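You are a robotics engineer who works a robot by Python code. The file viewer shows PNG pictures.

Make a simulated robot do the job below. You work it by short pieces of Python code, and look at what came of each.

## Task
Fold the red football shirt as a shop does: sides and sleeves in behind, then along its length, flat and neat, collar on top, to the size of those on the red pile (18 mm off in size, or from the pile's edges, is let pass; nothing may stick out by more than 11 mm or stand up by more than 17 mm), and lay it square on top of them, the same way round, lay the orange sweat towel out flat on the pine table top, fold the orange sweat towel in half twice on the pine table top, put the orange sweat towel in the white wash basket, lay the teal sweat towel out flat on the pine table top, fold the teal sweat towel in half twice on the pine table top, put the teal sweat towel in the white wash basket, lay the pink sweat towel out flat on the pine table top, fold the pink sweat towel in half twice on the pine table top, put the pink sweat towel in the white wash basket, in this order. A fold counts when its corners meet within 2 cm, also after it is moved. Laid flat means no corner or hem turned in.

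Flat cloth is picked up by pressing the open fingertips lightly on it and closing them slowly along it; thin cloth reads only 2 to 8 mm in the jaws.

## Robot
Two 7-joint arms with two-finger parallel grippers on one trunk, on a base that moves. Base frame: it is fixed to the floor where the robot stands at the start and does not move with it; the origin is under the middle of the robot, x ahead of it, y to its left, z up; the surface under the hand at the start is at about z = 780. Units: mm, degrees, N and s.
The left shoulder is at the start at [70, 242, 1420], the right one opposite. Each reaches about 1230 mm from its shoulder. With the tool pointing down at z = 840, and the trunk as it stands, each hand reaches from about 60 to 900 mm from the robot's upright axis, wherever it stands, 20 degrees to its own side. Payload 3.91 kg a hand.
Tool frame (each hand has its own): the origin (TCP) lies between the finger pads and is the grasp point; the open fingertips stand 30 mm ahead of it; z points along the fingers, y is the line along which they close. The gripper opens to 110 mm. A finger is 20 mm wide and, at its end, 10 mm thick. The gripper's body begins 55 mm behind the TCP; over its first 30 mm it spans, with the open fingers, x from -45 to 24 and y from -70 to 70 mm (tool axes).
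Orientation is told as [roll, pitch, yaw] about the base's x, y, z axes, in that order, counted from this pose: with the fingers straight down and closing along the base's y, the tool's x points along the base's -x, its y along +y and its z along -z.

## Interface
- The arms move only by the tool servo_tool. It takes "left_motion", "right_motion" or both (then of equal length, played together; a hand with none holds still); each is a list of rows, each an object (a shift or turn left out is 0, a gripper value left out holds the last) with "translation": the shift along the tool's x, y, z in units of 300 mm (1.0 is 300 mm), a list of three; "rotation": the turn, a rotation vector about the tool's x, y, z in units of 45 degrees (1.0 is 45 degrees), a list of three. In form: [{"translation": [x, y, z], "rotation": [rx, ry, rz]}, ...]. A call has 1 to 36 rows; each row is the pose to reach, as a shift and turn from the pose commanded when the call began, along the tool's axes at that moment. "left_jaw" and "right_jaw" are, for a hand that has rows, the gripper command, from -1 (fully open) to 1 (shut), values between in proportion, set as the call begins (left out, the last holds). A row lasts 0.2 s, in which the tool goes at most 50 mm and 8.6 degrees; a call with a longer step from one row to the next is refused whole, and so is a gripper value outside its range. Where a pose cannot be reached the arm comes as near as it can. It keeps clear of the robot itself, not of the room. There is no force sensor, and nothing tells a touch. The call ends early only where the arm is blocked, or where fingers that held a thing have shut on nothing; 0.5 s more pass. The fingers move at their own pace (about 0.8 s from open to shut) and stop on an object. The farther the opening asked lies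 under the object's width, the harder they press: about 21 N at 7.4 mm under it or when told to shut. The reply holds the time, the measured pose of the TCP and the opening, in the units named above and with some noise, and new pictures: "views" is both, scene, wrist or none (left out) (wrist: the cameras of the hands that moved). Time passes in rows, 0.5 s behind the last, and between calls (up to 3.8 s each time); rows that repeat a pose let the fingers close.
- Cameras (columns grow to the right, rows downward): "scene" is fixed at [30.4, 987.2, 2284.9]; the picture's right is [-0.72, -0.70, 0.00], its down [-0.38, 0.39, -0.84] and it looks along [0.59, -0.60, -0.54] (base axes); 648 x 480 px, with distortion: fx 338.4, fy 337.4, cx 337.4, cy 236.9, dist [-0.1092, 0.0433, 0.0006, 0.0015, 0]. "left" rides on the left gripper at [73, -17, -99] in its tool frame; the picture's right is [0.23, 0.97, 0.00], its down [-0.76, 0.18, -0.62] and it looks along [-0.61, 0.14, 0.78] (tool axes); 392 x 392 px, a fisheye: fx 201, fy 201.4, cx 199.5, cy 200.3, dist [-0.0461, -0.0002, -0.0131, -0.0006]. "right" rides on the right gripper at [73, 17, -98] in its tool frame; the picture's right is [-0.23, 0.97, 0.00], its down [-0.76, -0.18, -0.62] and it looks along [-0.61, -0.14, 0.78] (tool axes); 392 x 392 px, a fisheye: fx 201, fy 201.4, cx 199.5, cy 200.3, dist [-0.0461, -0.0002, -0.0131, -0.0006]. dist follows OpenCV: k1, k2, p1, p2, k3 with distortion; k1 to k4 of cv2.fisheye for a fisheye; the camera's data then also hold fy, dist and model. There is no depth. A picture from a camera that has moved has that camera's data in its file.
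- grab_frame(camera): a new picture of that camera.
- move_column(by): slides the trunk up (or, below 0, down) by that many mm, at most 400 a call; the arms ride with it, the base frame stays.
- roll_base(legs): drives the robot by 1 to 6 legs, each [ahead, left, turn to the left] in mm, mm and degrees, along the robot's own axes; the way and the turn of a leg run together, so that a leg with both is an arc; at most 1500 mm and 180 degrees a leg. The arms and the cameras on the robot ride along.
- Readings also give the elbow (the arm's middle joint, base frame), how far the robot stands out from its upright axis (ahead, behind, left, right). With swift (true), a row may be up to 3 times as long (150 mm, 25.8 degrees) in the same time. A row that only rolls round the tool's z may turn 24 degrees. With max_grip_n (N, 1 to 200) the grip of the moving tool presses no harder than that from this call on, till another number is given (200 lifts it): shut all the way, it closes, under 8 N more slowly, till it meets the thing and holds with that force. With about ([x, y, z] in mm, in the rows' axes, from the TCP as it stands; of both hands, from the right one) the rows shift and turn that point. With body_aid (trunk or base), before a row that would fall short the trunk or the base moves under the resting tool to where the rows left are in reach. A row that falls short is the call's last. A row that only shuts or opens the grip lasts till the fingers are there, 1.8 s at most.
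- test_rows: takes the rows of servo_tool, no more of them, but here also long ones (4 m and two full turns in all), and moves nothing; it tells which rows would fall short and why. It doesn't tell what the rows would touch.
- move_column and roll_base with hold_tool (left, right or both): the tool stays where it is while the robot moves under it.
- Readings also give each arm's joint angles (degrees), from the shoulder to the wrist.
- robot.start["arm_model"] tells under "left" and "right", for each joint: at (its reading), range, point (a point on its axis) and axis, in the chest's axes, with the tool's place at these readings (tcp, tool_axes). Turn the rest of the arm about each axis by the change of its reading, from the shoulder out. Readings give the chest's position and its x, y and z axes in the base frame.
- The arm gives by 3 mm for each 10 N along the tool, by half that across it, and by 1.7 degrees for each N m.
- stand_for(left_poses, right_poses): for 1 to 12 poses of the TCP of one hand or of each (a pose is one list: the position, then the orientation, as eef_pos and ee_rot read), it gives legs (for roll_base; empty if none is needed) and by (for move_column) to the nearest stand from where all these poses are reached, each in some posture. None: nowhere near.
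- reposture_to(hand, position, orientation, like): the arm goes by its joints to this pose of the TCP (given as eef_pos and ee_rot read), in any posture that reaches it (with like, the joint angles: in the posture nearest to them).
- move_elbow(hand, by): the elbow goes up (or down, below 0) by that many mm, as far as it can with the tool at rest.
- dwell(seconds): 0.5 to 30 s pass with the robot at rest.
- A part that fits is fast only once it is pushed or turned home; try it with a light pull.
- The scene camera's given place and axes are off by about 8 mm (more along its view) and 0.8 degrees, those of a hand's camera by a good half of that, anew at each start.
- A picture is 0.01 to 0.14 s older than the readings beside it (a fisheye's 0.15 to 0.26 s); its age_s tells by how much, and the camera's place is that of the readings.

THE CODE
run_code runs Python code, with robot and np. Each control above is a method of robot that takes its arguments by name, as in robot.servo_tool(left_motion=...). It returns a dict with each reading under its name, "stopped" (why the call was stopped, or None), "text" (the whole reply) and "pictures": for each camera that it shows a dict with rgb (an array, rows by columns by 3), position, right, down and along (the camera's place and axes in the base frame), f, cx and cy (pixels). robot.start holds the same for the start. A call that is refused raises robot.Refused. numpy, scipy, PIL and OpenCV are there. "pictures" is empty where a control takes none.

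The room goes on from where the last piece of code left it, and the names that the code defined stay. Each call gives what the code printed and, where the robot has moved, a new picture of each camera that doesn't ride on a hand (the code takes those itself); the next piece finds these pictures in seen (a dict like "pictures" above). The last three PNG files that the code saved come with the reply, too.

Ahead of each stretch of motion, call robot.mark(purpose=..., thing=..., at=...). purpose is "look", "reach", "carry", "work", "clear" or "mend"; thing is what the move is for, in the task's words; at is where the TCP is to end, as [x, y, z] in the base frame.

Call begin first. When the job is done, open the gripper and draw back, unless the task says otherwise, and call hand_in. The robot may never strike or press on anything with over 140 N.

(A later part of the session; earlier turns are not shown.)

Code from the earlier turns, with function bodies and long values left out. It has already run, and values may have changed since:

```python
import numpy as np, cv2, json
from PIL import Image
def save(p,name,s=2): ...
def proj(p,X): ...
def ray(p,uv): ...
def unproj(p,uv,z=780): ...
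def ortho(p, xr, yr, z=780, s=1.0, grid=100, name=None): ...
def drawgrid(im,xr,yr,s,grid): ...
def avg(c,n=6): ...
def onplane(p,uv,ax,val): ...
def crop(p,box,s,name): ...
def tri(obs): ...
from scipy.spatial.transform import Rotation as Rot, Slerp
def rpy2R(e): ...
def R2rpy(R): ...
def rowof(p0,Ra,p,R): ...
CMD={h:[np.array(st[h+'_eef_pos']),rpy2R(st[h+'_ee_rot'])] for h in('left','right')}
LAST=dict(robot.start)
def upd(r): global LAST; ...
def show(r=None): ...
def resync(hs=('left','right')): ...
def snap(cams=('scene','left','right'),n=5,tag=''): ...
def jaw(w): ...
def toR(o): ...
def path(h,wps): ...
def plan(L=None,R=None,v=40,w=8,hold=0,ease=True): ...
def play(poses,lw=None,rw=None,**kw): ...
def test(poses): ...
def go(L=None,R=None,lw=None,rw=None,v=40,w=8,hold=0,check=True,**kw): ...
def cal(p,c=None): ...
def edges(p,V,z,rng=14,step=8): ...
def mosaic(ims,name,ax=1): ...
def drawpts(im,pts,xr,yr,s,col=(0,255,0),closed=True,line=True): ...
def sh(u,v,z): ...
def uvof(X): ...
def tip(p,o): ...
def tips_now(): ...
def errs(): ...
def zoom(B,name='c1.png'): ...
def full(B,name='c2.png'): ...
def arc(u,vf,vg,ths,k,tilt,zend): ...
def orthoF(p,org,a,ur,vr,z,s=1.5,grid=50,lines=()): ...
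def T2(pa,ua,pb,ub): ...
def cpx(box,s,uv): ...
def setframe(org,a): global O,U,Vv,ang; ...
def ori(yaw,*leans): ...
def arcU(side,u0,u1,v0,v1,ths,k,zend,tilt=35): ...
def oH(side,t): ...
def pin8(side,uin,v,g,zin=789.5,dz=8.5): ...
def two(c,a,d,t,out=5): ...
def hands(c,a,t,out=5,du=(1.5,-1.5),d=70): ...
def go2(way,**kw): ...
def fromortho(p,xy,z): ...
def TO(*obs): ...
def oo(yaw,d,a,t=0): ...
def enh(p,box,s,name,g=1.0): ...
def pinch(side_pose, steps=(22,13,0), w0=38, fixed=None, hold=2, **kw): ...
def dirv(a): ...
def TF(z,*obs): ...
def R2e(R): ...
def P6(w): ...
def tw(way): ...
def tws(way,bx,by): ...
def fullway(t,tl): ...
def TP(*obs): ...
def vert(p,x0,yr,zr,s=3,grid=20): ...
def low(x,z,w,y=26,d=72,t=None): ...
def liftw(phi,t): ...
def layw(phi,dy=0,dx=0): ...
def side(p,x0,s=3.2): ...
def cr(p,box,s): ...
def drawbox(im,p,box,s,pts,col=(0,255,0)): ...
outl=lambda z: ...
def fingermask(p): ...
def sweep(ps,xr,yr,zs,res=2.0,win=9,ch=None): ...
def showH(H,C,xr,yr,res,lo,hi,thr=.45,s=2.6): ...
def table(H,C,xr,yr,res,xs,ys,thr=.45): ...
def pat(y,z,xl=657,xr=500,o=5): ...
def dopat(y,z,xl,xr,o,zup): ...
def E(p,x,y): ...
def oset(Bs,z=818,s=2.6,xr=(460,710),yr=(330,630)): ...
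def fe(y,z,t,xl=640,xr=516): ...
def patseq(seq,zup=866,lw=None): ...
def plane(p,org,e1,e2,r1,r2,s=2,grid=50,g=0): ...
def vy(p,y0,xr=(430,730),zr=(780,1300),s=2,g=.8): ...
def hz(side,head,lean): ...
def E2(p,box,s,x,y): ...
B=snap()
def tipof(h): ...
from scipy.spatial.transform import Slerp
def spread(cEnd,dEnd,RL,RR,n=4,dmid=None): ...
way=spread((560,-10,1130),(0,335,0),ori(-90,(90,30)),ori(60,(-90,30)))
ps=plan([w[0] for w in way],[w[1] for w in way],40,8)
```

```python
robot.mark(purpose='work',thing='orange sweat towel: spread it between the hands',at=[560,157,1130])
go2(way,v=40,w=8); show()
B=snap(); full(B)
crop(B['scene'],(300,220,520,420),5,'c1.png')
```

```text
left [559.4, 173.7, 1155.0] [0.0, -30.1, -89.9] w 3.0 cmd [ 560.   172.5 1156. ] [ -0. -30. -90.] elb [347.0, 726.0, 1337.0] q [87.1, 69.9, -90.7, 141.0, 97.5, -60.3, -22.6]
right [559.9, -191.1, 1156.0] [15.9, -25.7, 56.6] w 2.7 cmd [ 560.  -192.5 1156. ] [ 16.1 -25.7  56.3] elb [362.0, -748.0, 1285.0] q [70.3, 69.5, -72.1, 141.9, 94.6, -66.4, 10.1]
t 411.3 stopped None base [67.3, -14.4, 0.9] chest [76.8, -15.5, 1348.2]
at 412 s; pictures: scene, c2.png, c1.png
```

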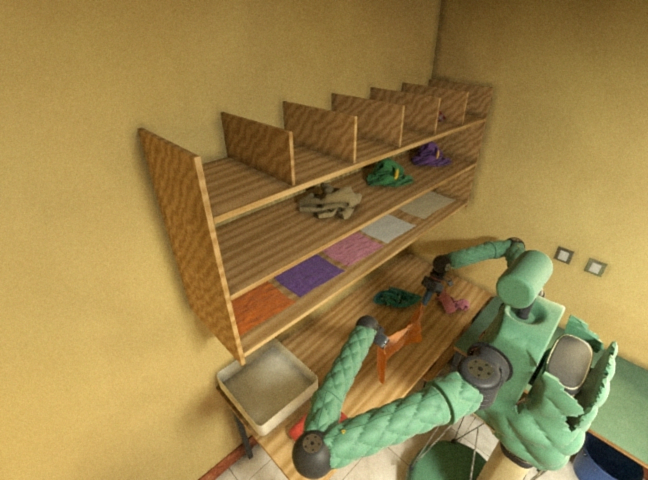

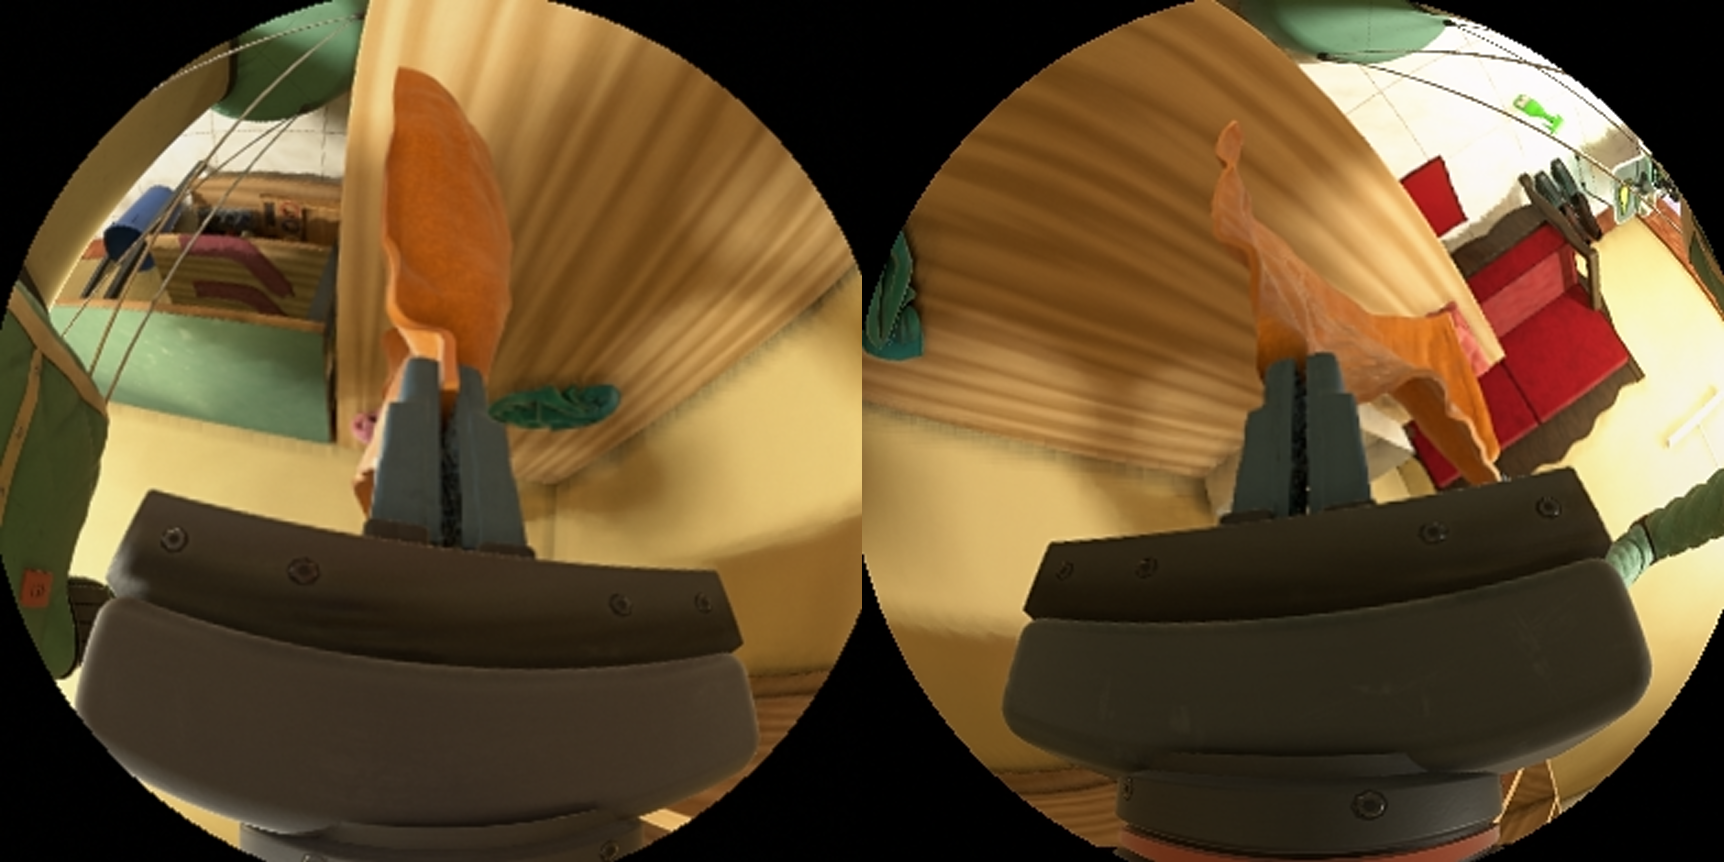

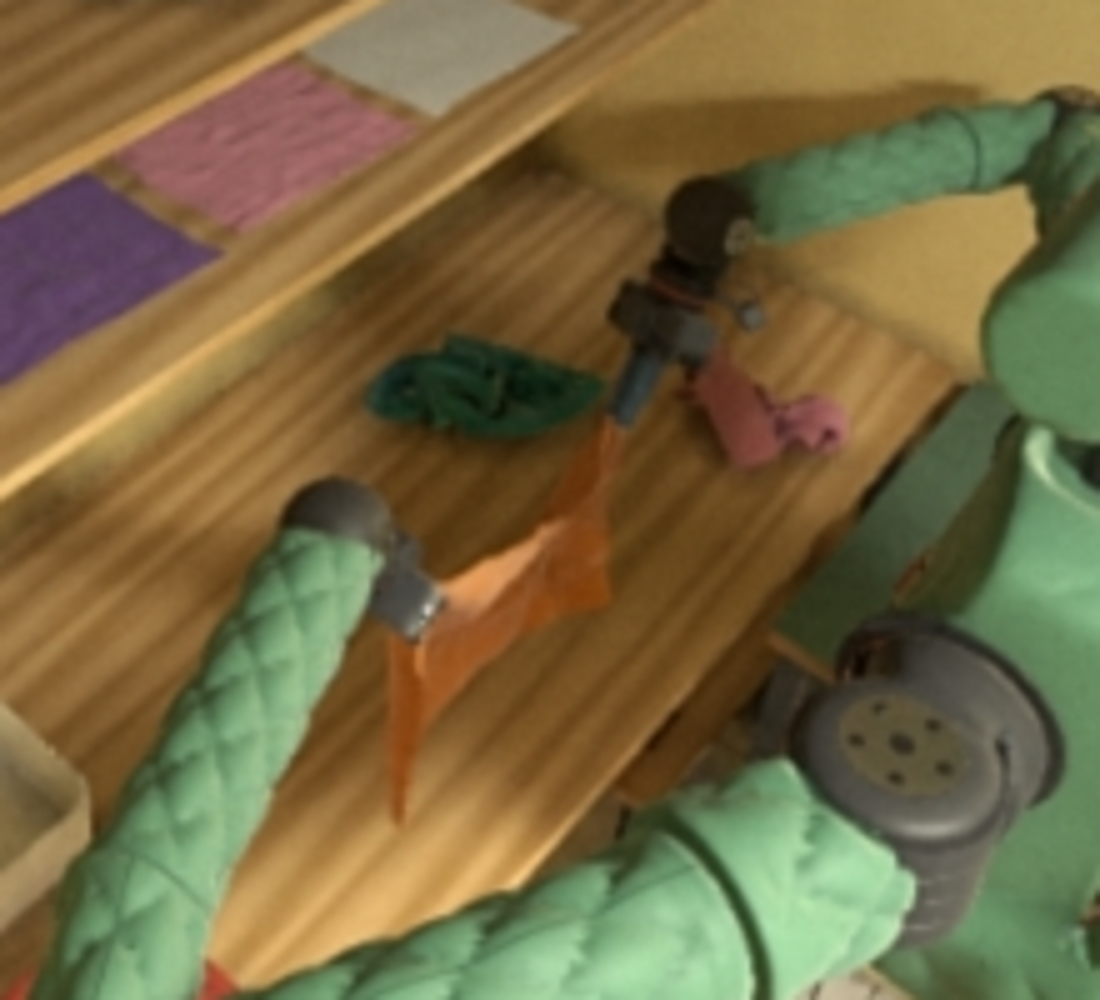

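```python
S=B['scene']
cl=TP((B['left'],(400,68),2.2),E2(S,(300,220),5,400,825),(B['right'],(1450-862,315),2.2)); print(cl)
crr=TP((B['right'],(1233-862,122),2.2),E2(S,(300,220),5,610,600)); print(crr)
print(np.linalg.norm(cl[0]-crr[0]), np.linalg.norm(cl[0]-tipof('left')), np.linalg.norm(crr[0]-tipof('right')))
mosaic([vert(S,560,(-260,260),(780,1180),s=2,grid=50),vert(B['right'],560,(-260,260),(780,1180),s=2,grid=50)],'c1.png')
```

```text
(array([505.4, 192.5, 916.6]), np.float64(2.9))
(array([ 526.6, -172.9,  896.1]), np.float64(0.4))
366.588120374897 223.03748563862533 236.31743482020087
at 412 s; pictures: none, as the robot has not moved
```

View /workdir/runs/start0/c1.png

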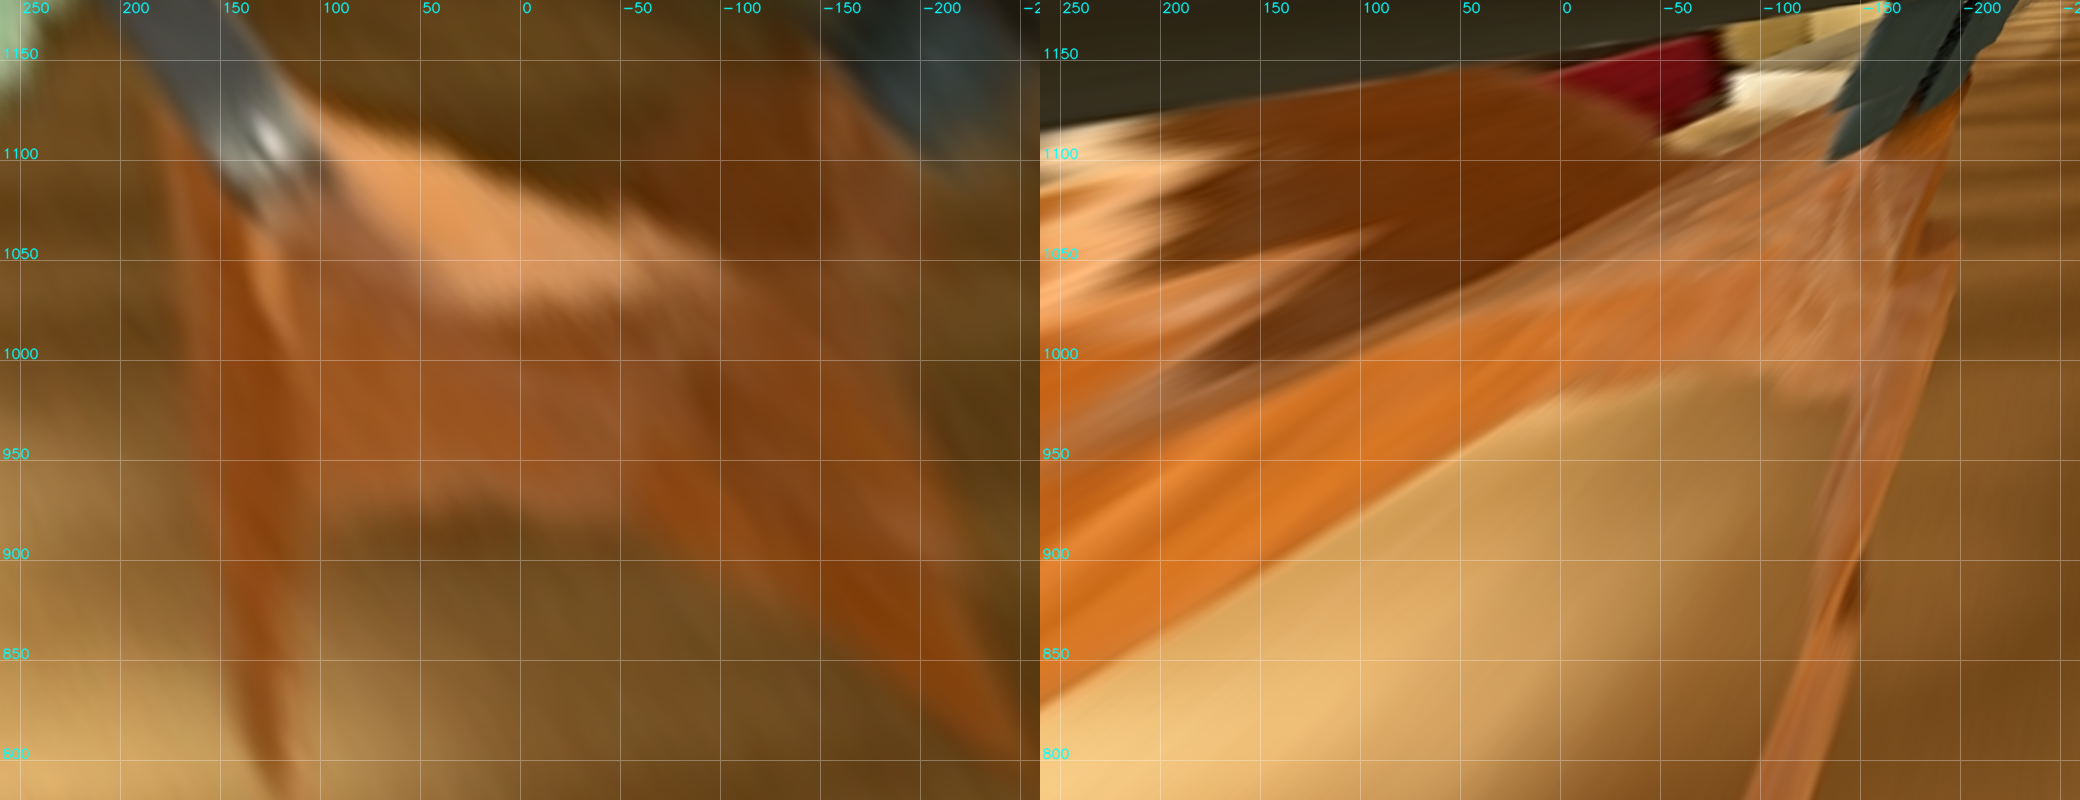

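```python
mosaic([enh(B[h],(140,100,270,230),6,None,g=1.0) for h in('left','right')],'c1.png')
print(LAST['text'][:1500])
```

```text
time_s: 411.3
left_eef_pos: [559.4, 173.7, 1155.0]
left_ee_rot: [0.0, -30.1, -89.9]
left_width: 3.0
left_joint angles: [87.1, 69.9, -90.7, 141.0, 97.5, -60.3, -22.6]
left_elbow: [347.0, 726.0, 1337.0]
right_eef_pos: [559.9, -191.1, 1156.0]
right_ee_rot: [15.9, -25.7, 56.6]
right_width: 2.7
right_joint angles: [70.3, 69.5, -72.1, 141.9, 94.6, -66.4, 10.1]
right_elbow: [362.0, -748.0, 1285.0]
left joints allow a turn about the tool's z of: [150.0, -190.0]
right joints allow a turn about the tool's z of: [160.0, -180.0]
trunk travel left (down, up): [-795.0, 145.0]
robot x, y, heading: [67.3, -14.4, 0.9]
stands out: [560.0, 270.0, 810.0, 820.0]
chest position: [76.8, -15.5, 1348.2]
chest axes: [[0.9999, 0.0154, -0.0067], [-0.0154, 0.9999, 0.0], [0.0067, 0.0001, 1.0]]
at 412 s; pictures: c1.png
```

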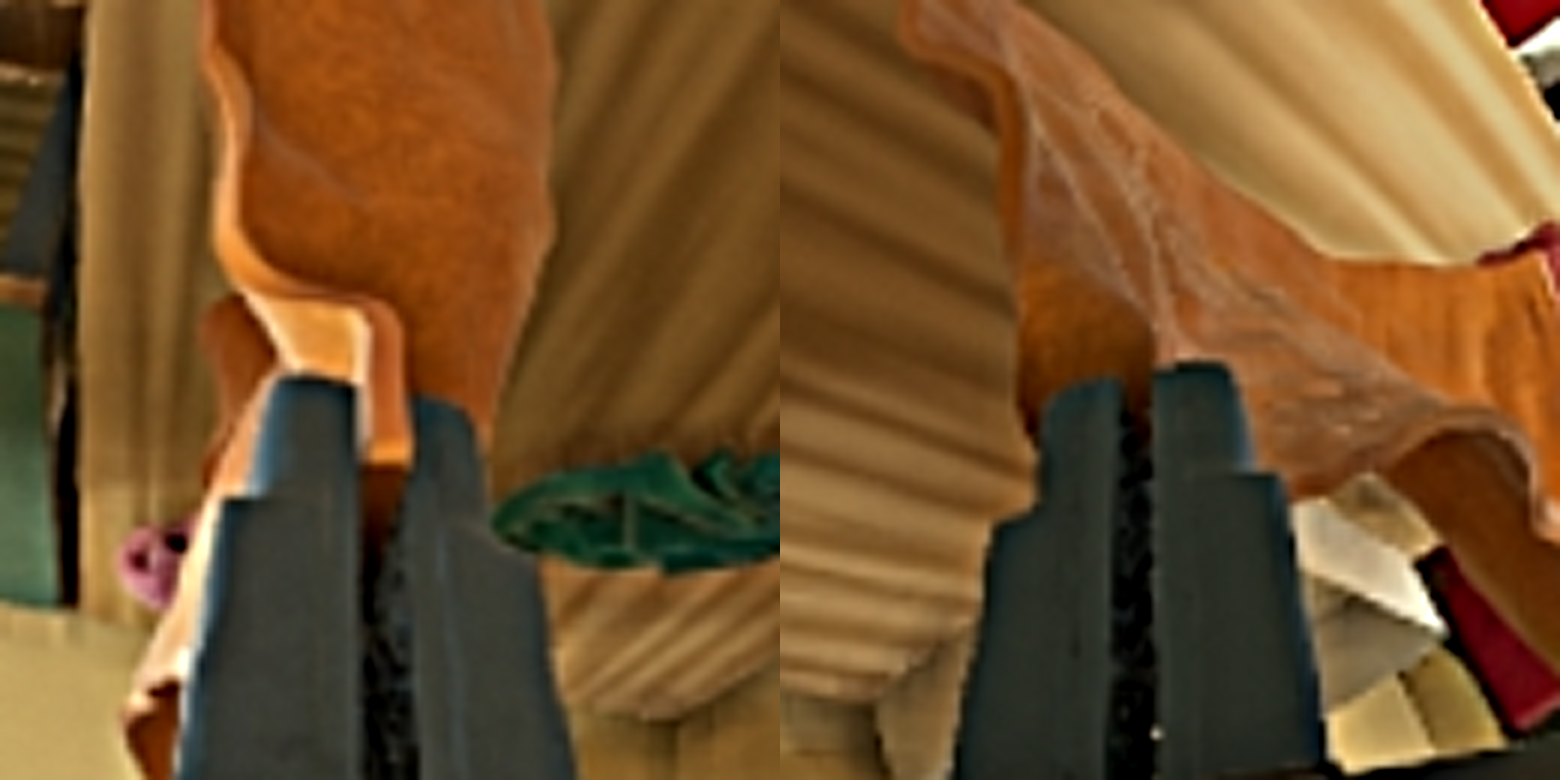

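```python
def layL(t): return ori(-90,(90,-3),(0,t))
def layR(t): return ori(55,(-90,3),(-30,t))
yc=-10; hw=179
pts=[(505,1095,0),(478,1040,3),(510,985,10),(600,905,20),(700,828,30),(755,792,35),(775,786,35)]
way=[[tip((x,yc+hw,z),layL(t) if i else ori(-90,(90,12))),tip((x,yc-hw,z),layR(t) if i else ori(57,(-90,15)))] for i,(x,z,t) in enumerate(pts)]
ps=plan([w[0] for w in way],[w[1] for w in way],30,8); print(len(ps['left']),test(ps))
robot.mark(purpose='work',thing='orange sweat towel: lay it out flat',at=[775,yc+hw,810])
go2(way,v=30,w=8); show()
B=snap(); full(B)
mosaic([orthoF(B[c],(0,0),0,(430,900),(-280,280),782,s=1.2) for c in('scene','left','right')],'c1.png')
```

```text
20 left hand would fall short: row 2, 3, 4, 5, 6 (row 2: joint 4 at its end (1 is at the shoulder); short by 9.0 mm and 2.0 degrees; another posture of the arm reaches the last pose; with body_aid the robot looks for a place from which the rows are in reach)
right hand would fall short: row 2, 3, 4, 5, 6 (row 2: joint 4 at its end (1 is at the shoulder); short by 17.0 mm and 4.0 degrees; another posture of the arm reaches the last pose; with body_aid the robot looks for a place from which the rows are in reach)
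Traceback (most recent call last):
  File "code146", line 8, in <module>
    go2(way,v=30,w=8); show()
    ~~~^^^^^^^^^^^^^^
  File "code44", line 5, in go2
    def go2(way,**kw): return go(L=[w[0] for w in way],R=[w[1] for w in way],**kw)
                              ~~^^^^^^^^^^^^^^^^^^^^^^^^^^^^^^^^^^^^^^^^^^^^^^^^^^
  File "code6", line 45, in go
    if 'every row is in reach' not in t: raise RuntimeError(t)
                                         ^^^^^^^^^^^^^^^^^^^^^
RuntimeError: left hand would fall short: row 2, 3, 4, 5, 6 (row 2: joint 4 at its end (1 is at the shoulder); short by 9.0 mm and 2.0 degrees; another posture of the arm reaches the last pose; with body_aid the robot looks for a place from which the rows are in reach)
right hand would fall short: row 2, 3, 4, 5, 6 (row 2: joint 4 at its end (1 is at the shoulder); short by 17.0 mm and 4.0 degrees; another posture of the arm reaches the last pose; with body_aid the robot looks for a place from which the rows are in reach)
at 415 s; pictures: scene
```

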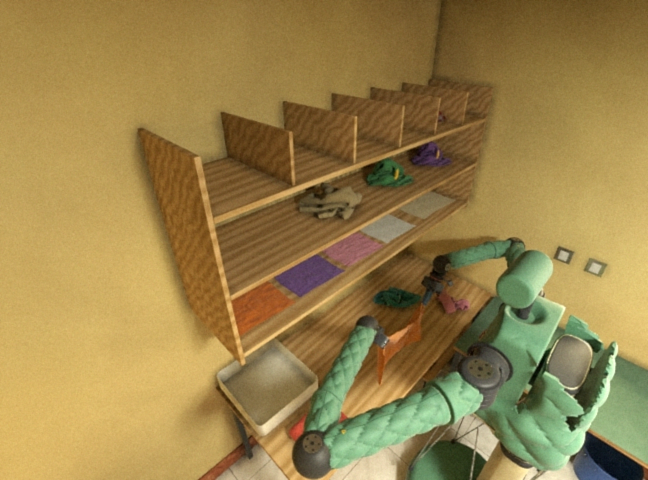

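```python
def layL(t,o=-3): return ori(-90,(90,o),(0,t))
def layR(t,o=3): return ori(55,(-90,o),(-30,t))
pts=[(535,1080,0,24),(525,1030,3,18),(560,975,10,10),(640,895,20,3),(725,826,30,0),(778,793,35,-3),(800,786,35,-3)]
way=[[tip((x,yc+hw,z),layL(t,o)),tip((x,yc-hw,z),layR(t,max(o,3)))] for i,(x,z,t,o) in enumerate(pts)]
ps=plan([w[0] for w in way],[w[1] for w in way],30,8); tt=test(ps); print(len(ps['left']),tt)
if 'every row' in tt:
    go2(way,v=30,w=8); show()
    B=snap(); full(B)
    mosaic([orthoF(B[c],(0,0),0,(430,900),(-280,280),782,s=1.2) for c in('scene','left','right')],'c1.png')
```

```text
18 every row is in reach
left [816.8, 167.3, 811.9] [-35.1, 2.4, -91.8] w 3.2 cmd [817.2 167.4 810.5] [-35.    2.5 -91.7] elb [594.0, 471.0, 1197.0] q [72.8, 29.6, -104.3, 75.3, 103.4, -91.0, -47.3]
right [814.1, -198.4, 811.4] [36.5, 1.0, 54.8] w 2.7 cmd [ 814.8 -199.1  810.1] [36.6  0.9 54.5] elb [529.0, -563.0, 1124.0] q [58.9, 39.0, -82.4, 79.9, 103.4, -84.1, -18.2]
t 419.2 stopped None base [67.2, -14.4, 0.9] chest [81.2, -16.5, 1348.4]
at 419 s; pictures: scene, c2.png
```

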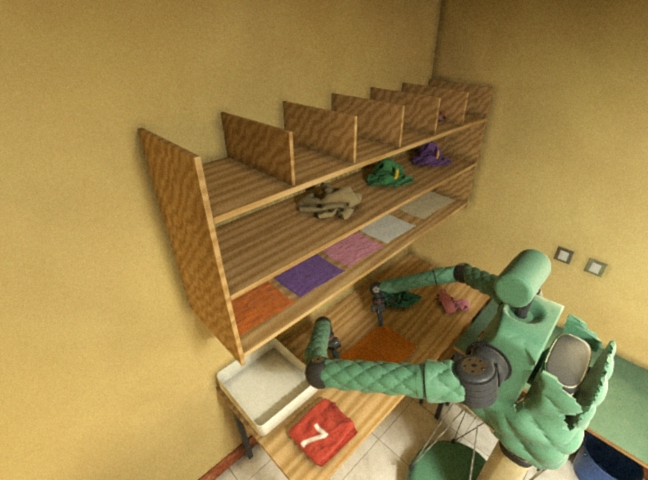

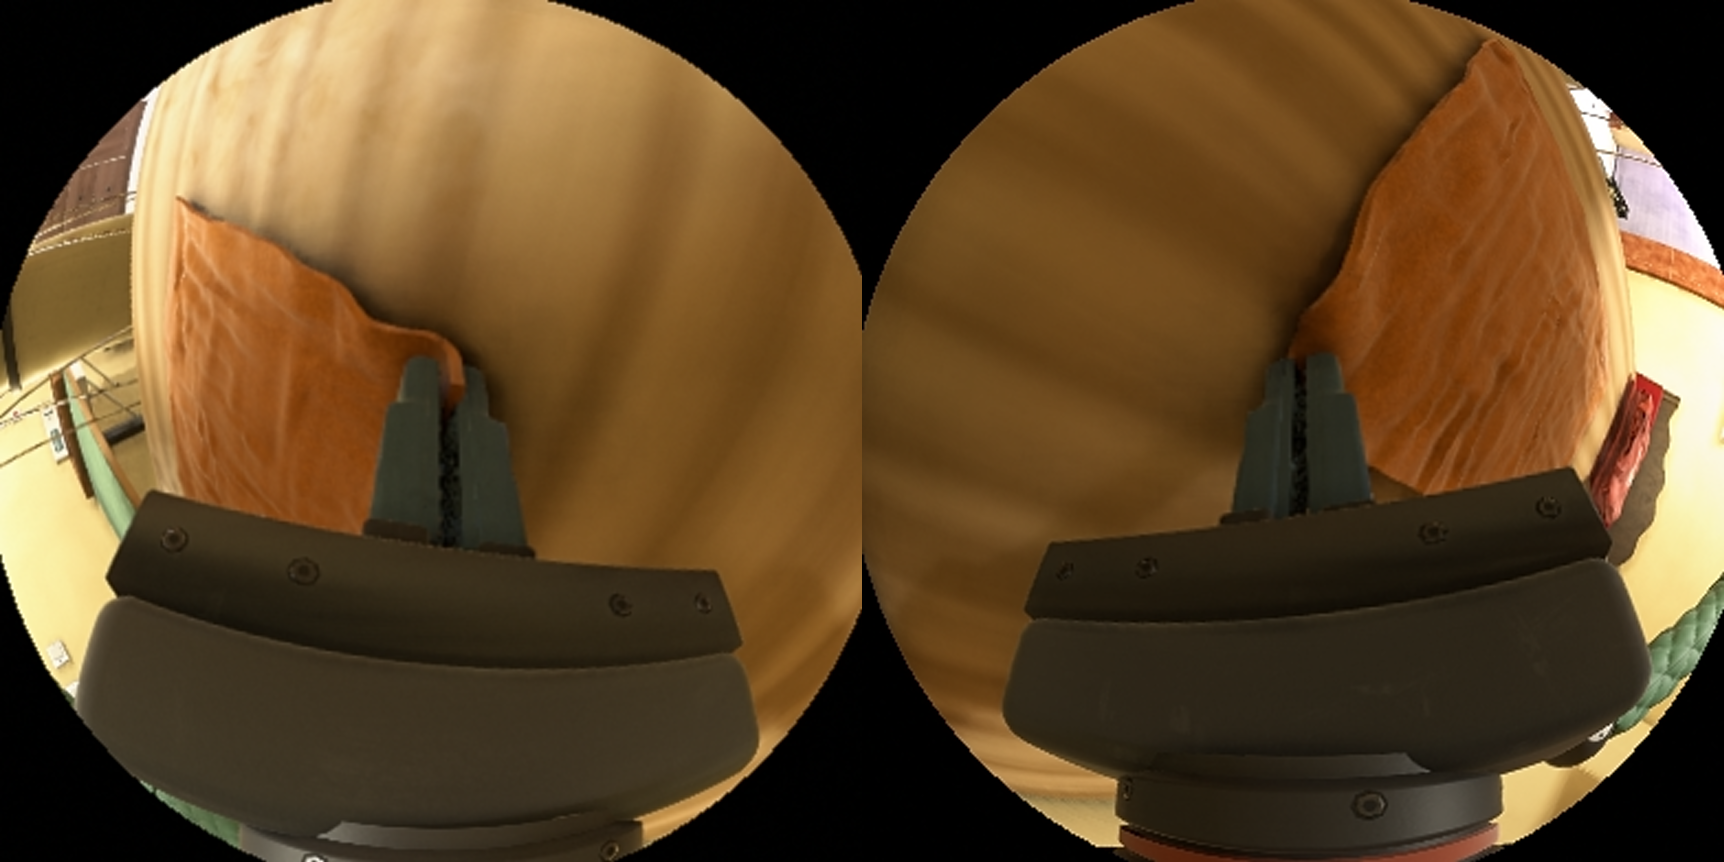

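View /workdir/runs/start0/c1.png

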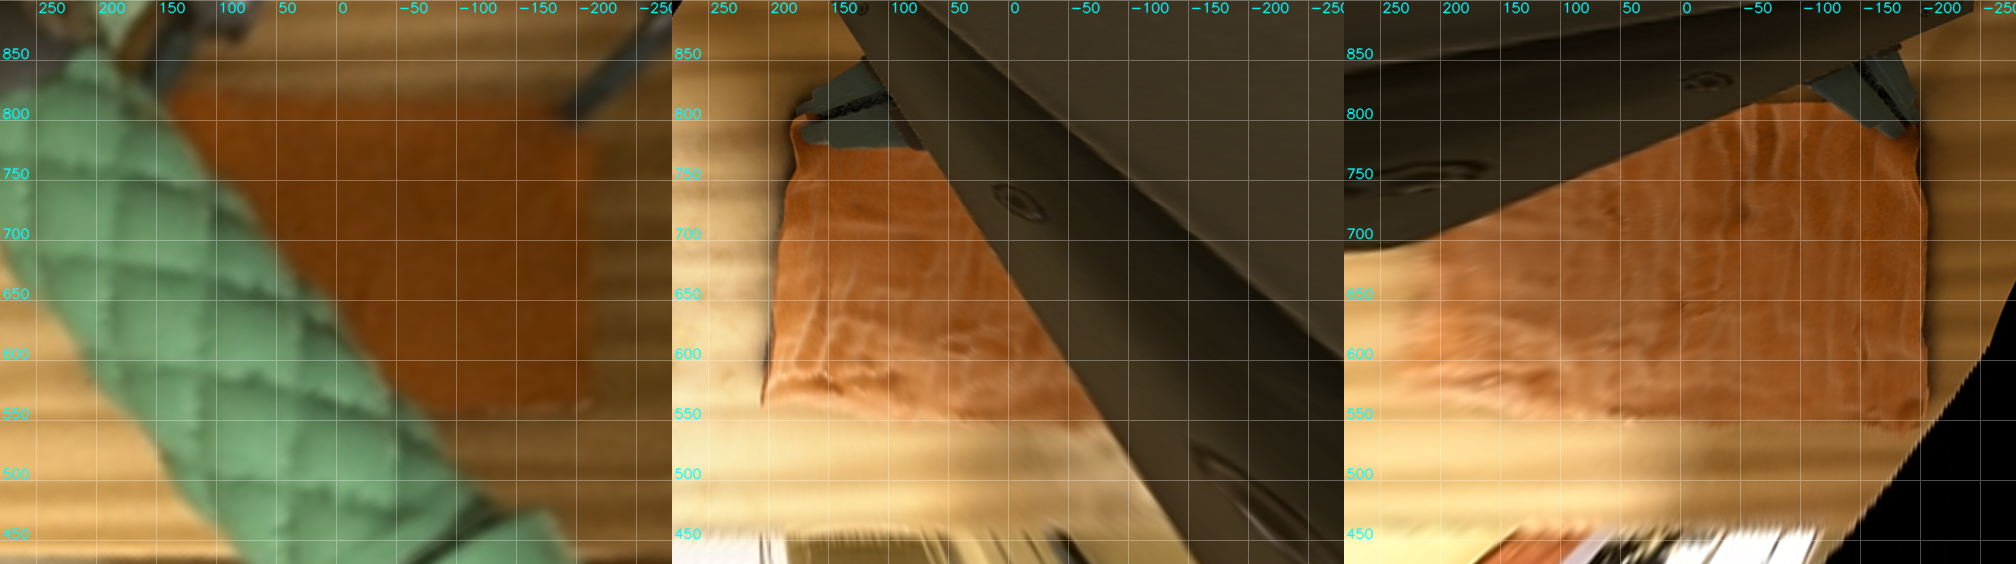

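```python
robot.mark(purpose='clear',thing='orange sweat towel',at=[822,yc+hw,820])
pl=np.array([800,yc+hw,786.]); pr=np.array([800,yc-hw,786.])
dl=dirv(0); dr=dirv(-35)
go(L=[tip(pl+16*dl+[0,0,3],layL(8,0))],R=[tip(pr+14*dr+[0,0,3],layR(8,0))],lw=42,rw=42,v=20,w=8,hold=1); show()
B=snap(('left','right')); zoom(B)
```

```text
left [820.0, 169.4, 819.0] [-8.1, 0.0, -90.1] w 42.4 cmd [820.2 169.  818.7] [ -8.   0. -90.] elb [564.0, 533.0, 1226.0] q [75.4, 37.2, -105.8, 91.4, 83.3, -70.3, -34.8]
right [815.6, -198.1, 819.5] [8.0, 0.5, 55.0] w 41.6 cmd [ 815.1 -199.1  818.7] [ 8.   0.7 55. ] elb [529.0, -586.0, 1161.0] q [63.7, 42.1, -89.4, 93.9, 76.7, -74.9, -1.5]
t 420.9 stopped None base [67.3, -14.4, 0.9] chest [81.3, -16.0, 1349.0]
at 421 s; pictures: scene, c1.png
```

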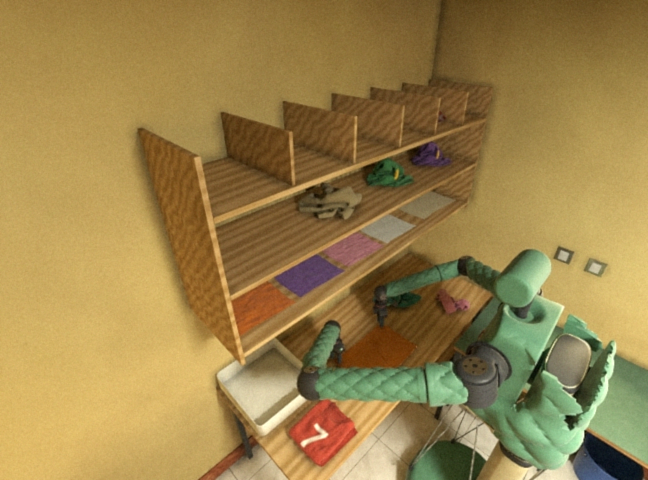

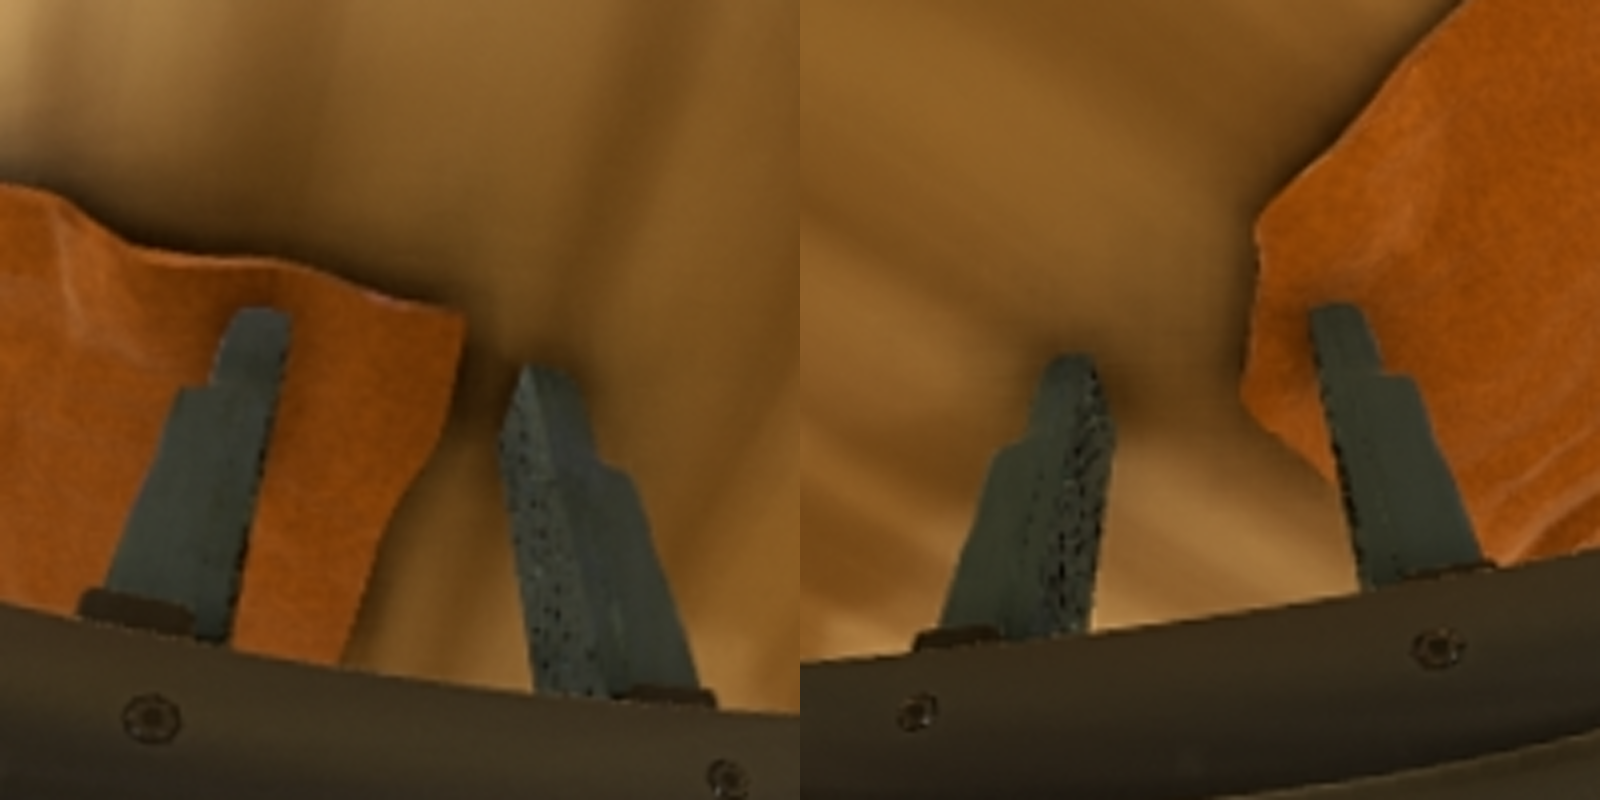

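```python
mosaic([orthoF(B['left'],(0,0),0,(740,860),(110,230),784,s=6,grid=20),orthoF(B['right'],(0,0),0,(740,860),(-250,-130),784,s=6,grid=20)],'c1.png')
```

```text
at 421 s; pictures: c1.png
```

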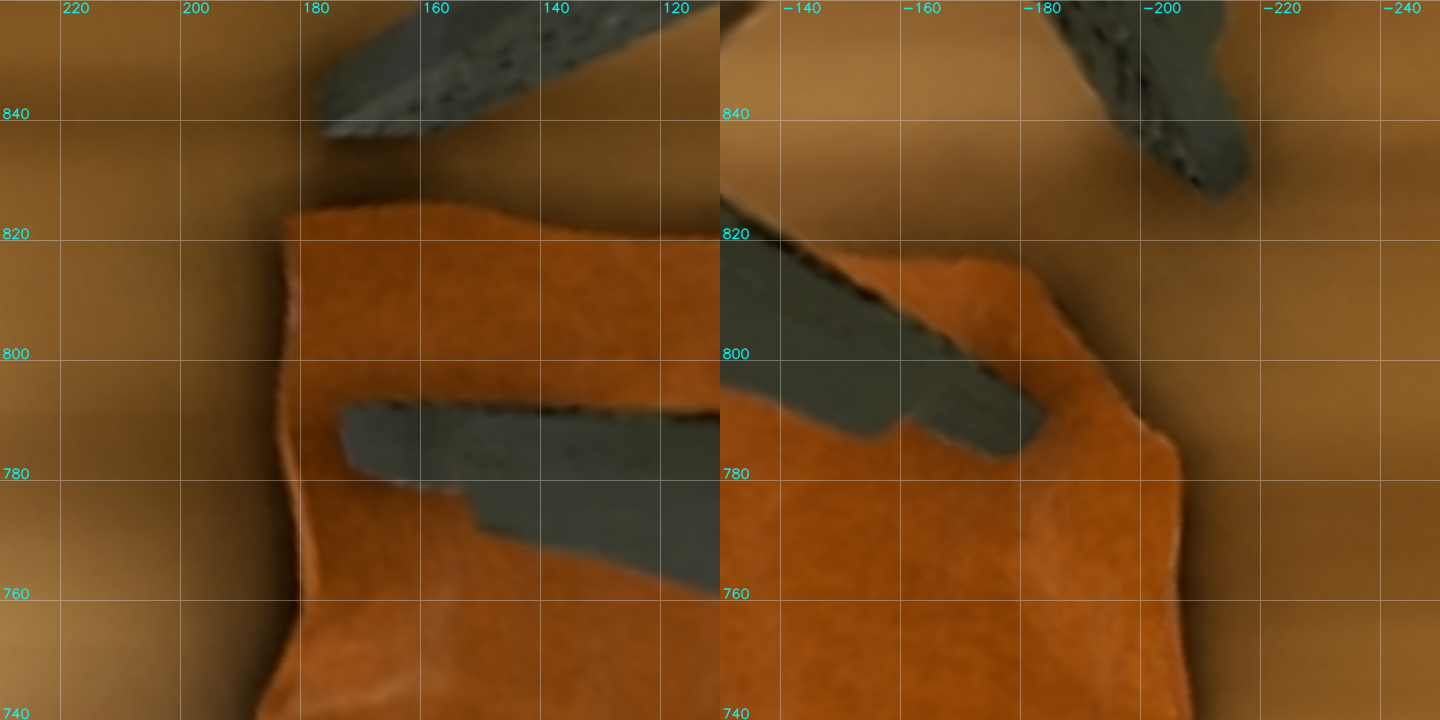

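```python
robot.mark(purpose='mend',thing='orange sweat towel: corner tucked under',at=[774,-153,810])
Rc=ori(39); pc=np.array([773.6,-153.4,780.])
go(L=[tip((818,169,830),layL(4,0)),tip((790,165,880),ori(-80)),tip((760,160,900),ori(-70))],
   R=[tip((805,-190,812),ori(50)),tip(pc+[0,0,22],Rc),tip(pc,Rc)],rw=30,v=35,w=8)
B0=snap(('right',))
pinch({'right':(pc,Rc)},steps=(19,12,0),w0=30,fixed={'right':dirv(129)})
B1=snap(('right',))
p1=tipof('right')
go(R=[tip(p1+[0,0,28],ori(39,(129,25)))],v=20,w=8); show()
B2=snap(('right',))
mosaic([enh(b['right'],(110,80,290,260),4,None,g=.6) for b in(B0,B1,B2)],'c1.png')
```

```text
STOPPED stopped in row 4 (right hand): the held thing left the tool; the commanded pose is now the measured one
left [759.6, 162.1, 929.8] [0.0, -0.4, -70.0] w 42.4 cmd [760. 160. 930.] [  0.   0. -70.] elb [533.0, 588.0, 1279.0] q [81.3, 44.6, -104.2, 110.2, 76.2, -72.8, -2.4]
right [759.6, -134.0, 828.7] [-17.8, 0.0, 38.8] w 0.0 cmd [ 759.6 -134.   828.7] [-17.8   0.   38.8] elb [558.0, -545.0, 1155.0] q [65.3, 36.7, -96.8, 106.5, 49.3, -86.5, 38.7]
t 425.5 stopped stopped in row 4 (right hand): the held thing left the tool; the commanded pose is now the measured one base [67.3, -14.4, 0.9] chest [80.9, -14.5, 1348.8]
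at 426 s; pictures: scene
```

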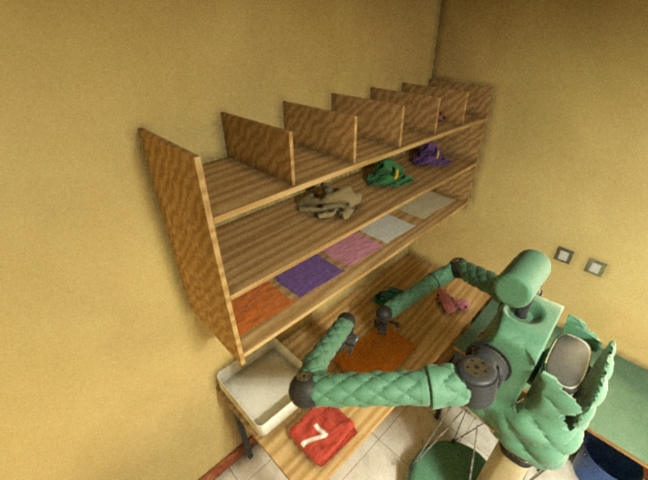

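View /workdir/runs/start0/c1.png

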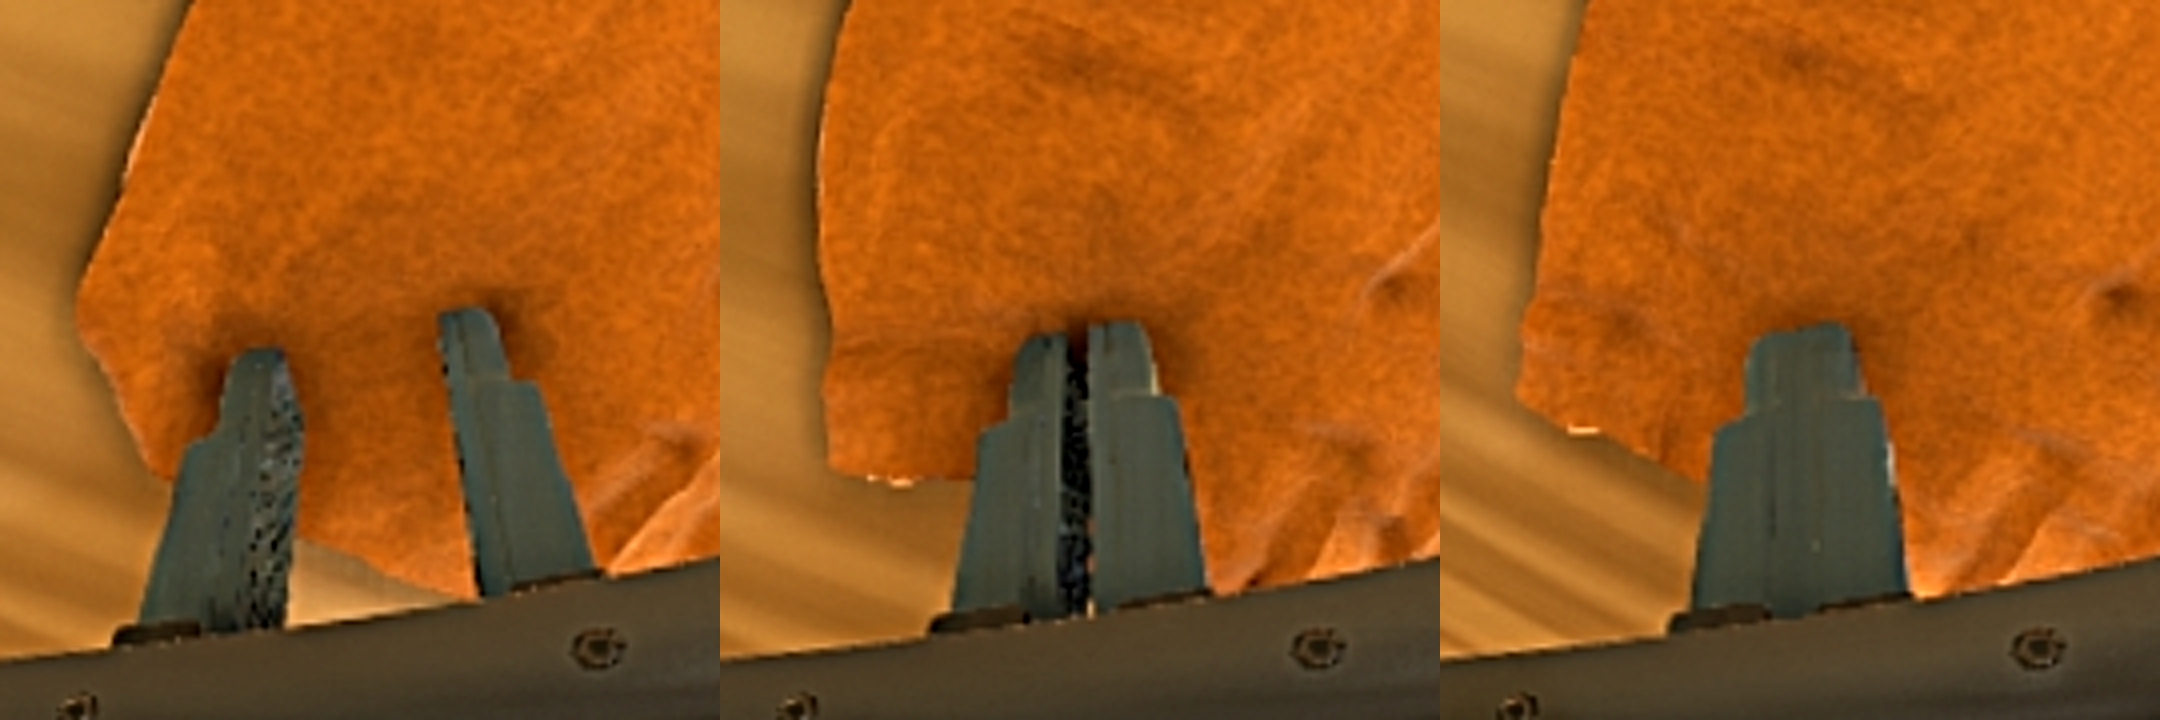

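```python
B=snap()
mosaic([orthoF(b['right'],(0,0),0,(720,860),(-250,-110),783,s=5,grid=20) for b in(B0,B1,B)],'c1.png')
mosaic([orthoF(B[c],(0,0),0,(480,900),(-280,280),782,s=1.2) for c in('scene','left','right')],'c2.png')
```

```text
at 426 s; pictures: none, as the robot has not moved
```

View /workdir/runs/start0/c1.png

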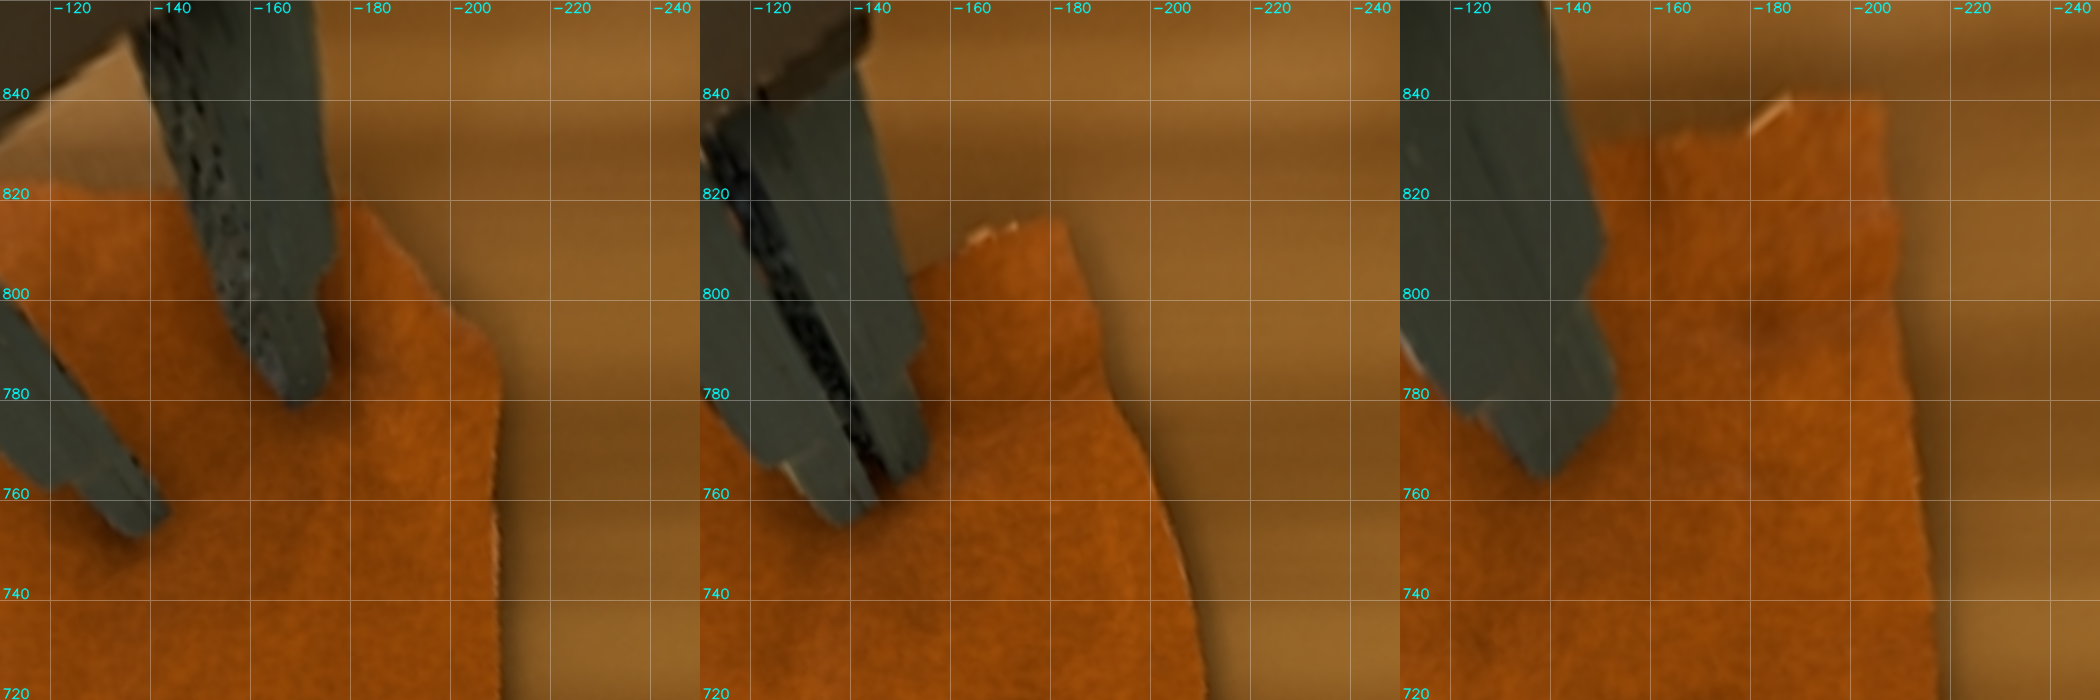

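View /workdir/runs/start0/c2.png

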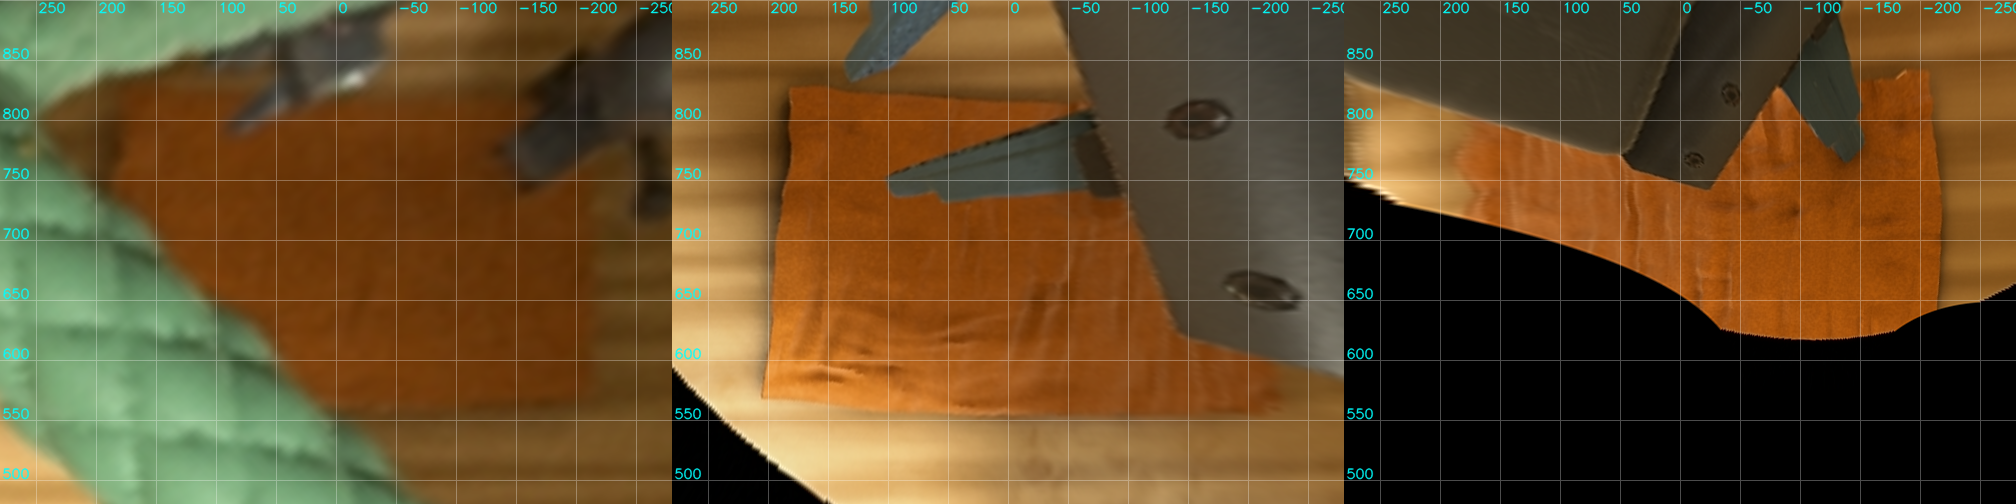

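```python
robot.mark(purpose='reach',thing='orange sweat towel: corners of the right edge',at=[572,-183,810])
go(L=[tip((660,60,930),ori(-25))],R=[tip((795,-165,850),ori(20)),tip((815,-180,900),ori(5))],rw=40,lw=40,v=45,w=8.4); 
B1=snap()
go(L=[tip((575,-180,850),ori(0))],R=[tip((815,-183,850),ori(0))],v=45,w=8.4); show()
B2=snap()
mosaic([orthoF(b[c],(0,0),0,(500,900),(-260,260),782,s=1.3) for b,c in((B1,'left'),(B1,'right'),(B2,'right'))],'c2.png')
mosaic([orthoF(B2['left'],(0,0),0,(520,660),(-250,-110),783,s=5,grid=20),orthoF(B2['right'],(0,0),0,(720,860),(-250,-110),783,s=5,grid=20)],'c1.png')
```

```text
left [574.3, -178.4, 882.0] [-0.5, -0.1, 0.1] w 39.4 cmd [ 575. -180.  880.] [ 0.  0. -0.] elb [626.0, 318.0, 1139.0] q [67.6, 12.7, -100.0, 111.4, 63.3, -84.4, 101.2]
right [814.4, -183.1, 879.8] [-0.1, 0.0, 0.1] w 40.0 cmd [ 815. -183.  880.] [0. 0. 0.] elb [526.0, -589.0, 1160.0] q [62.9, 42.4, -83.5, 100.9, 67.5, -82.0, 59.8]
t 430.1 stopped None base [67.3, -14.4, 0.9] chest [81.0, -18.4, 1348.8]
at 430 s; pictures: scene, c1.png
```

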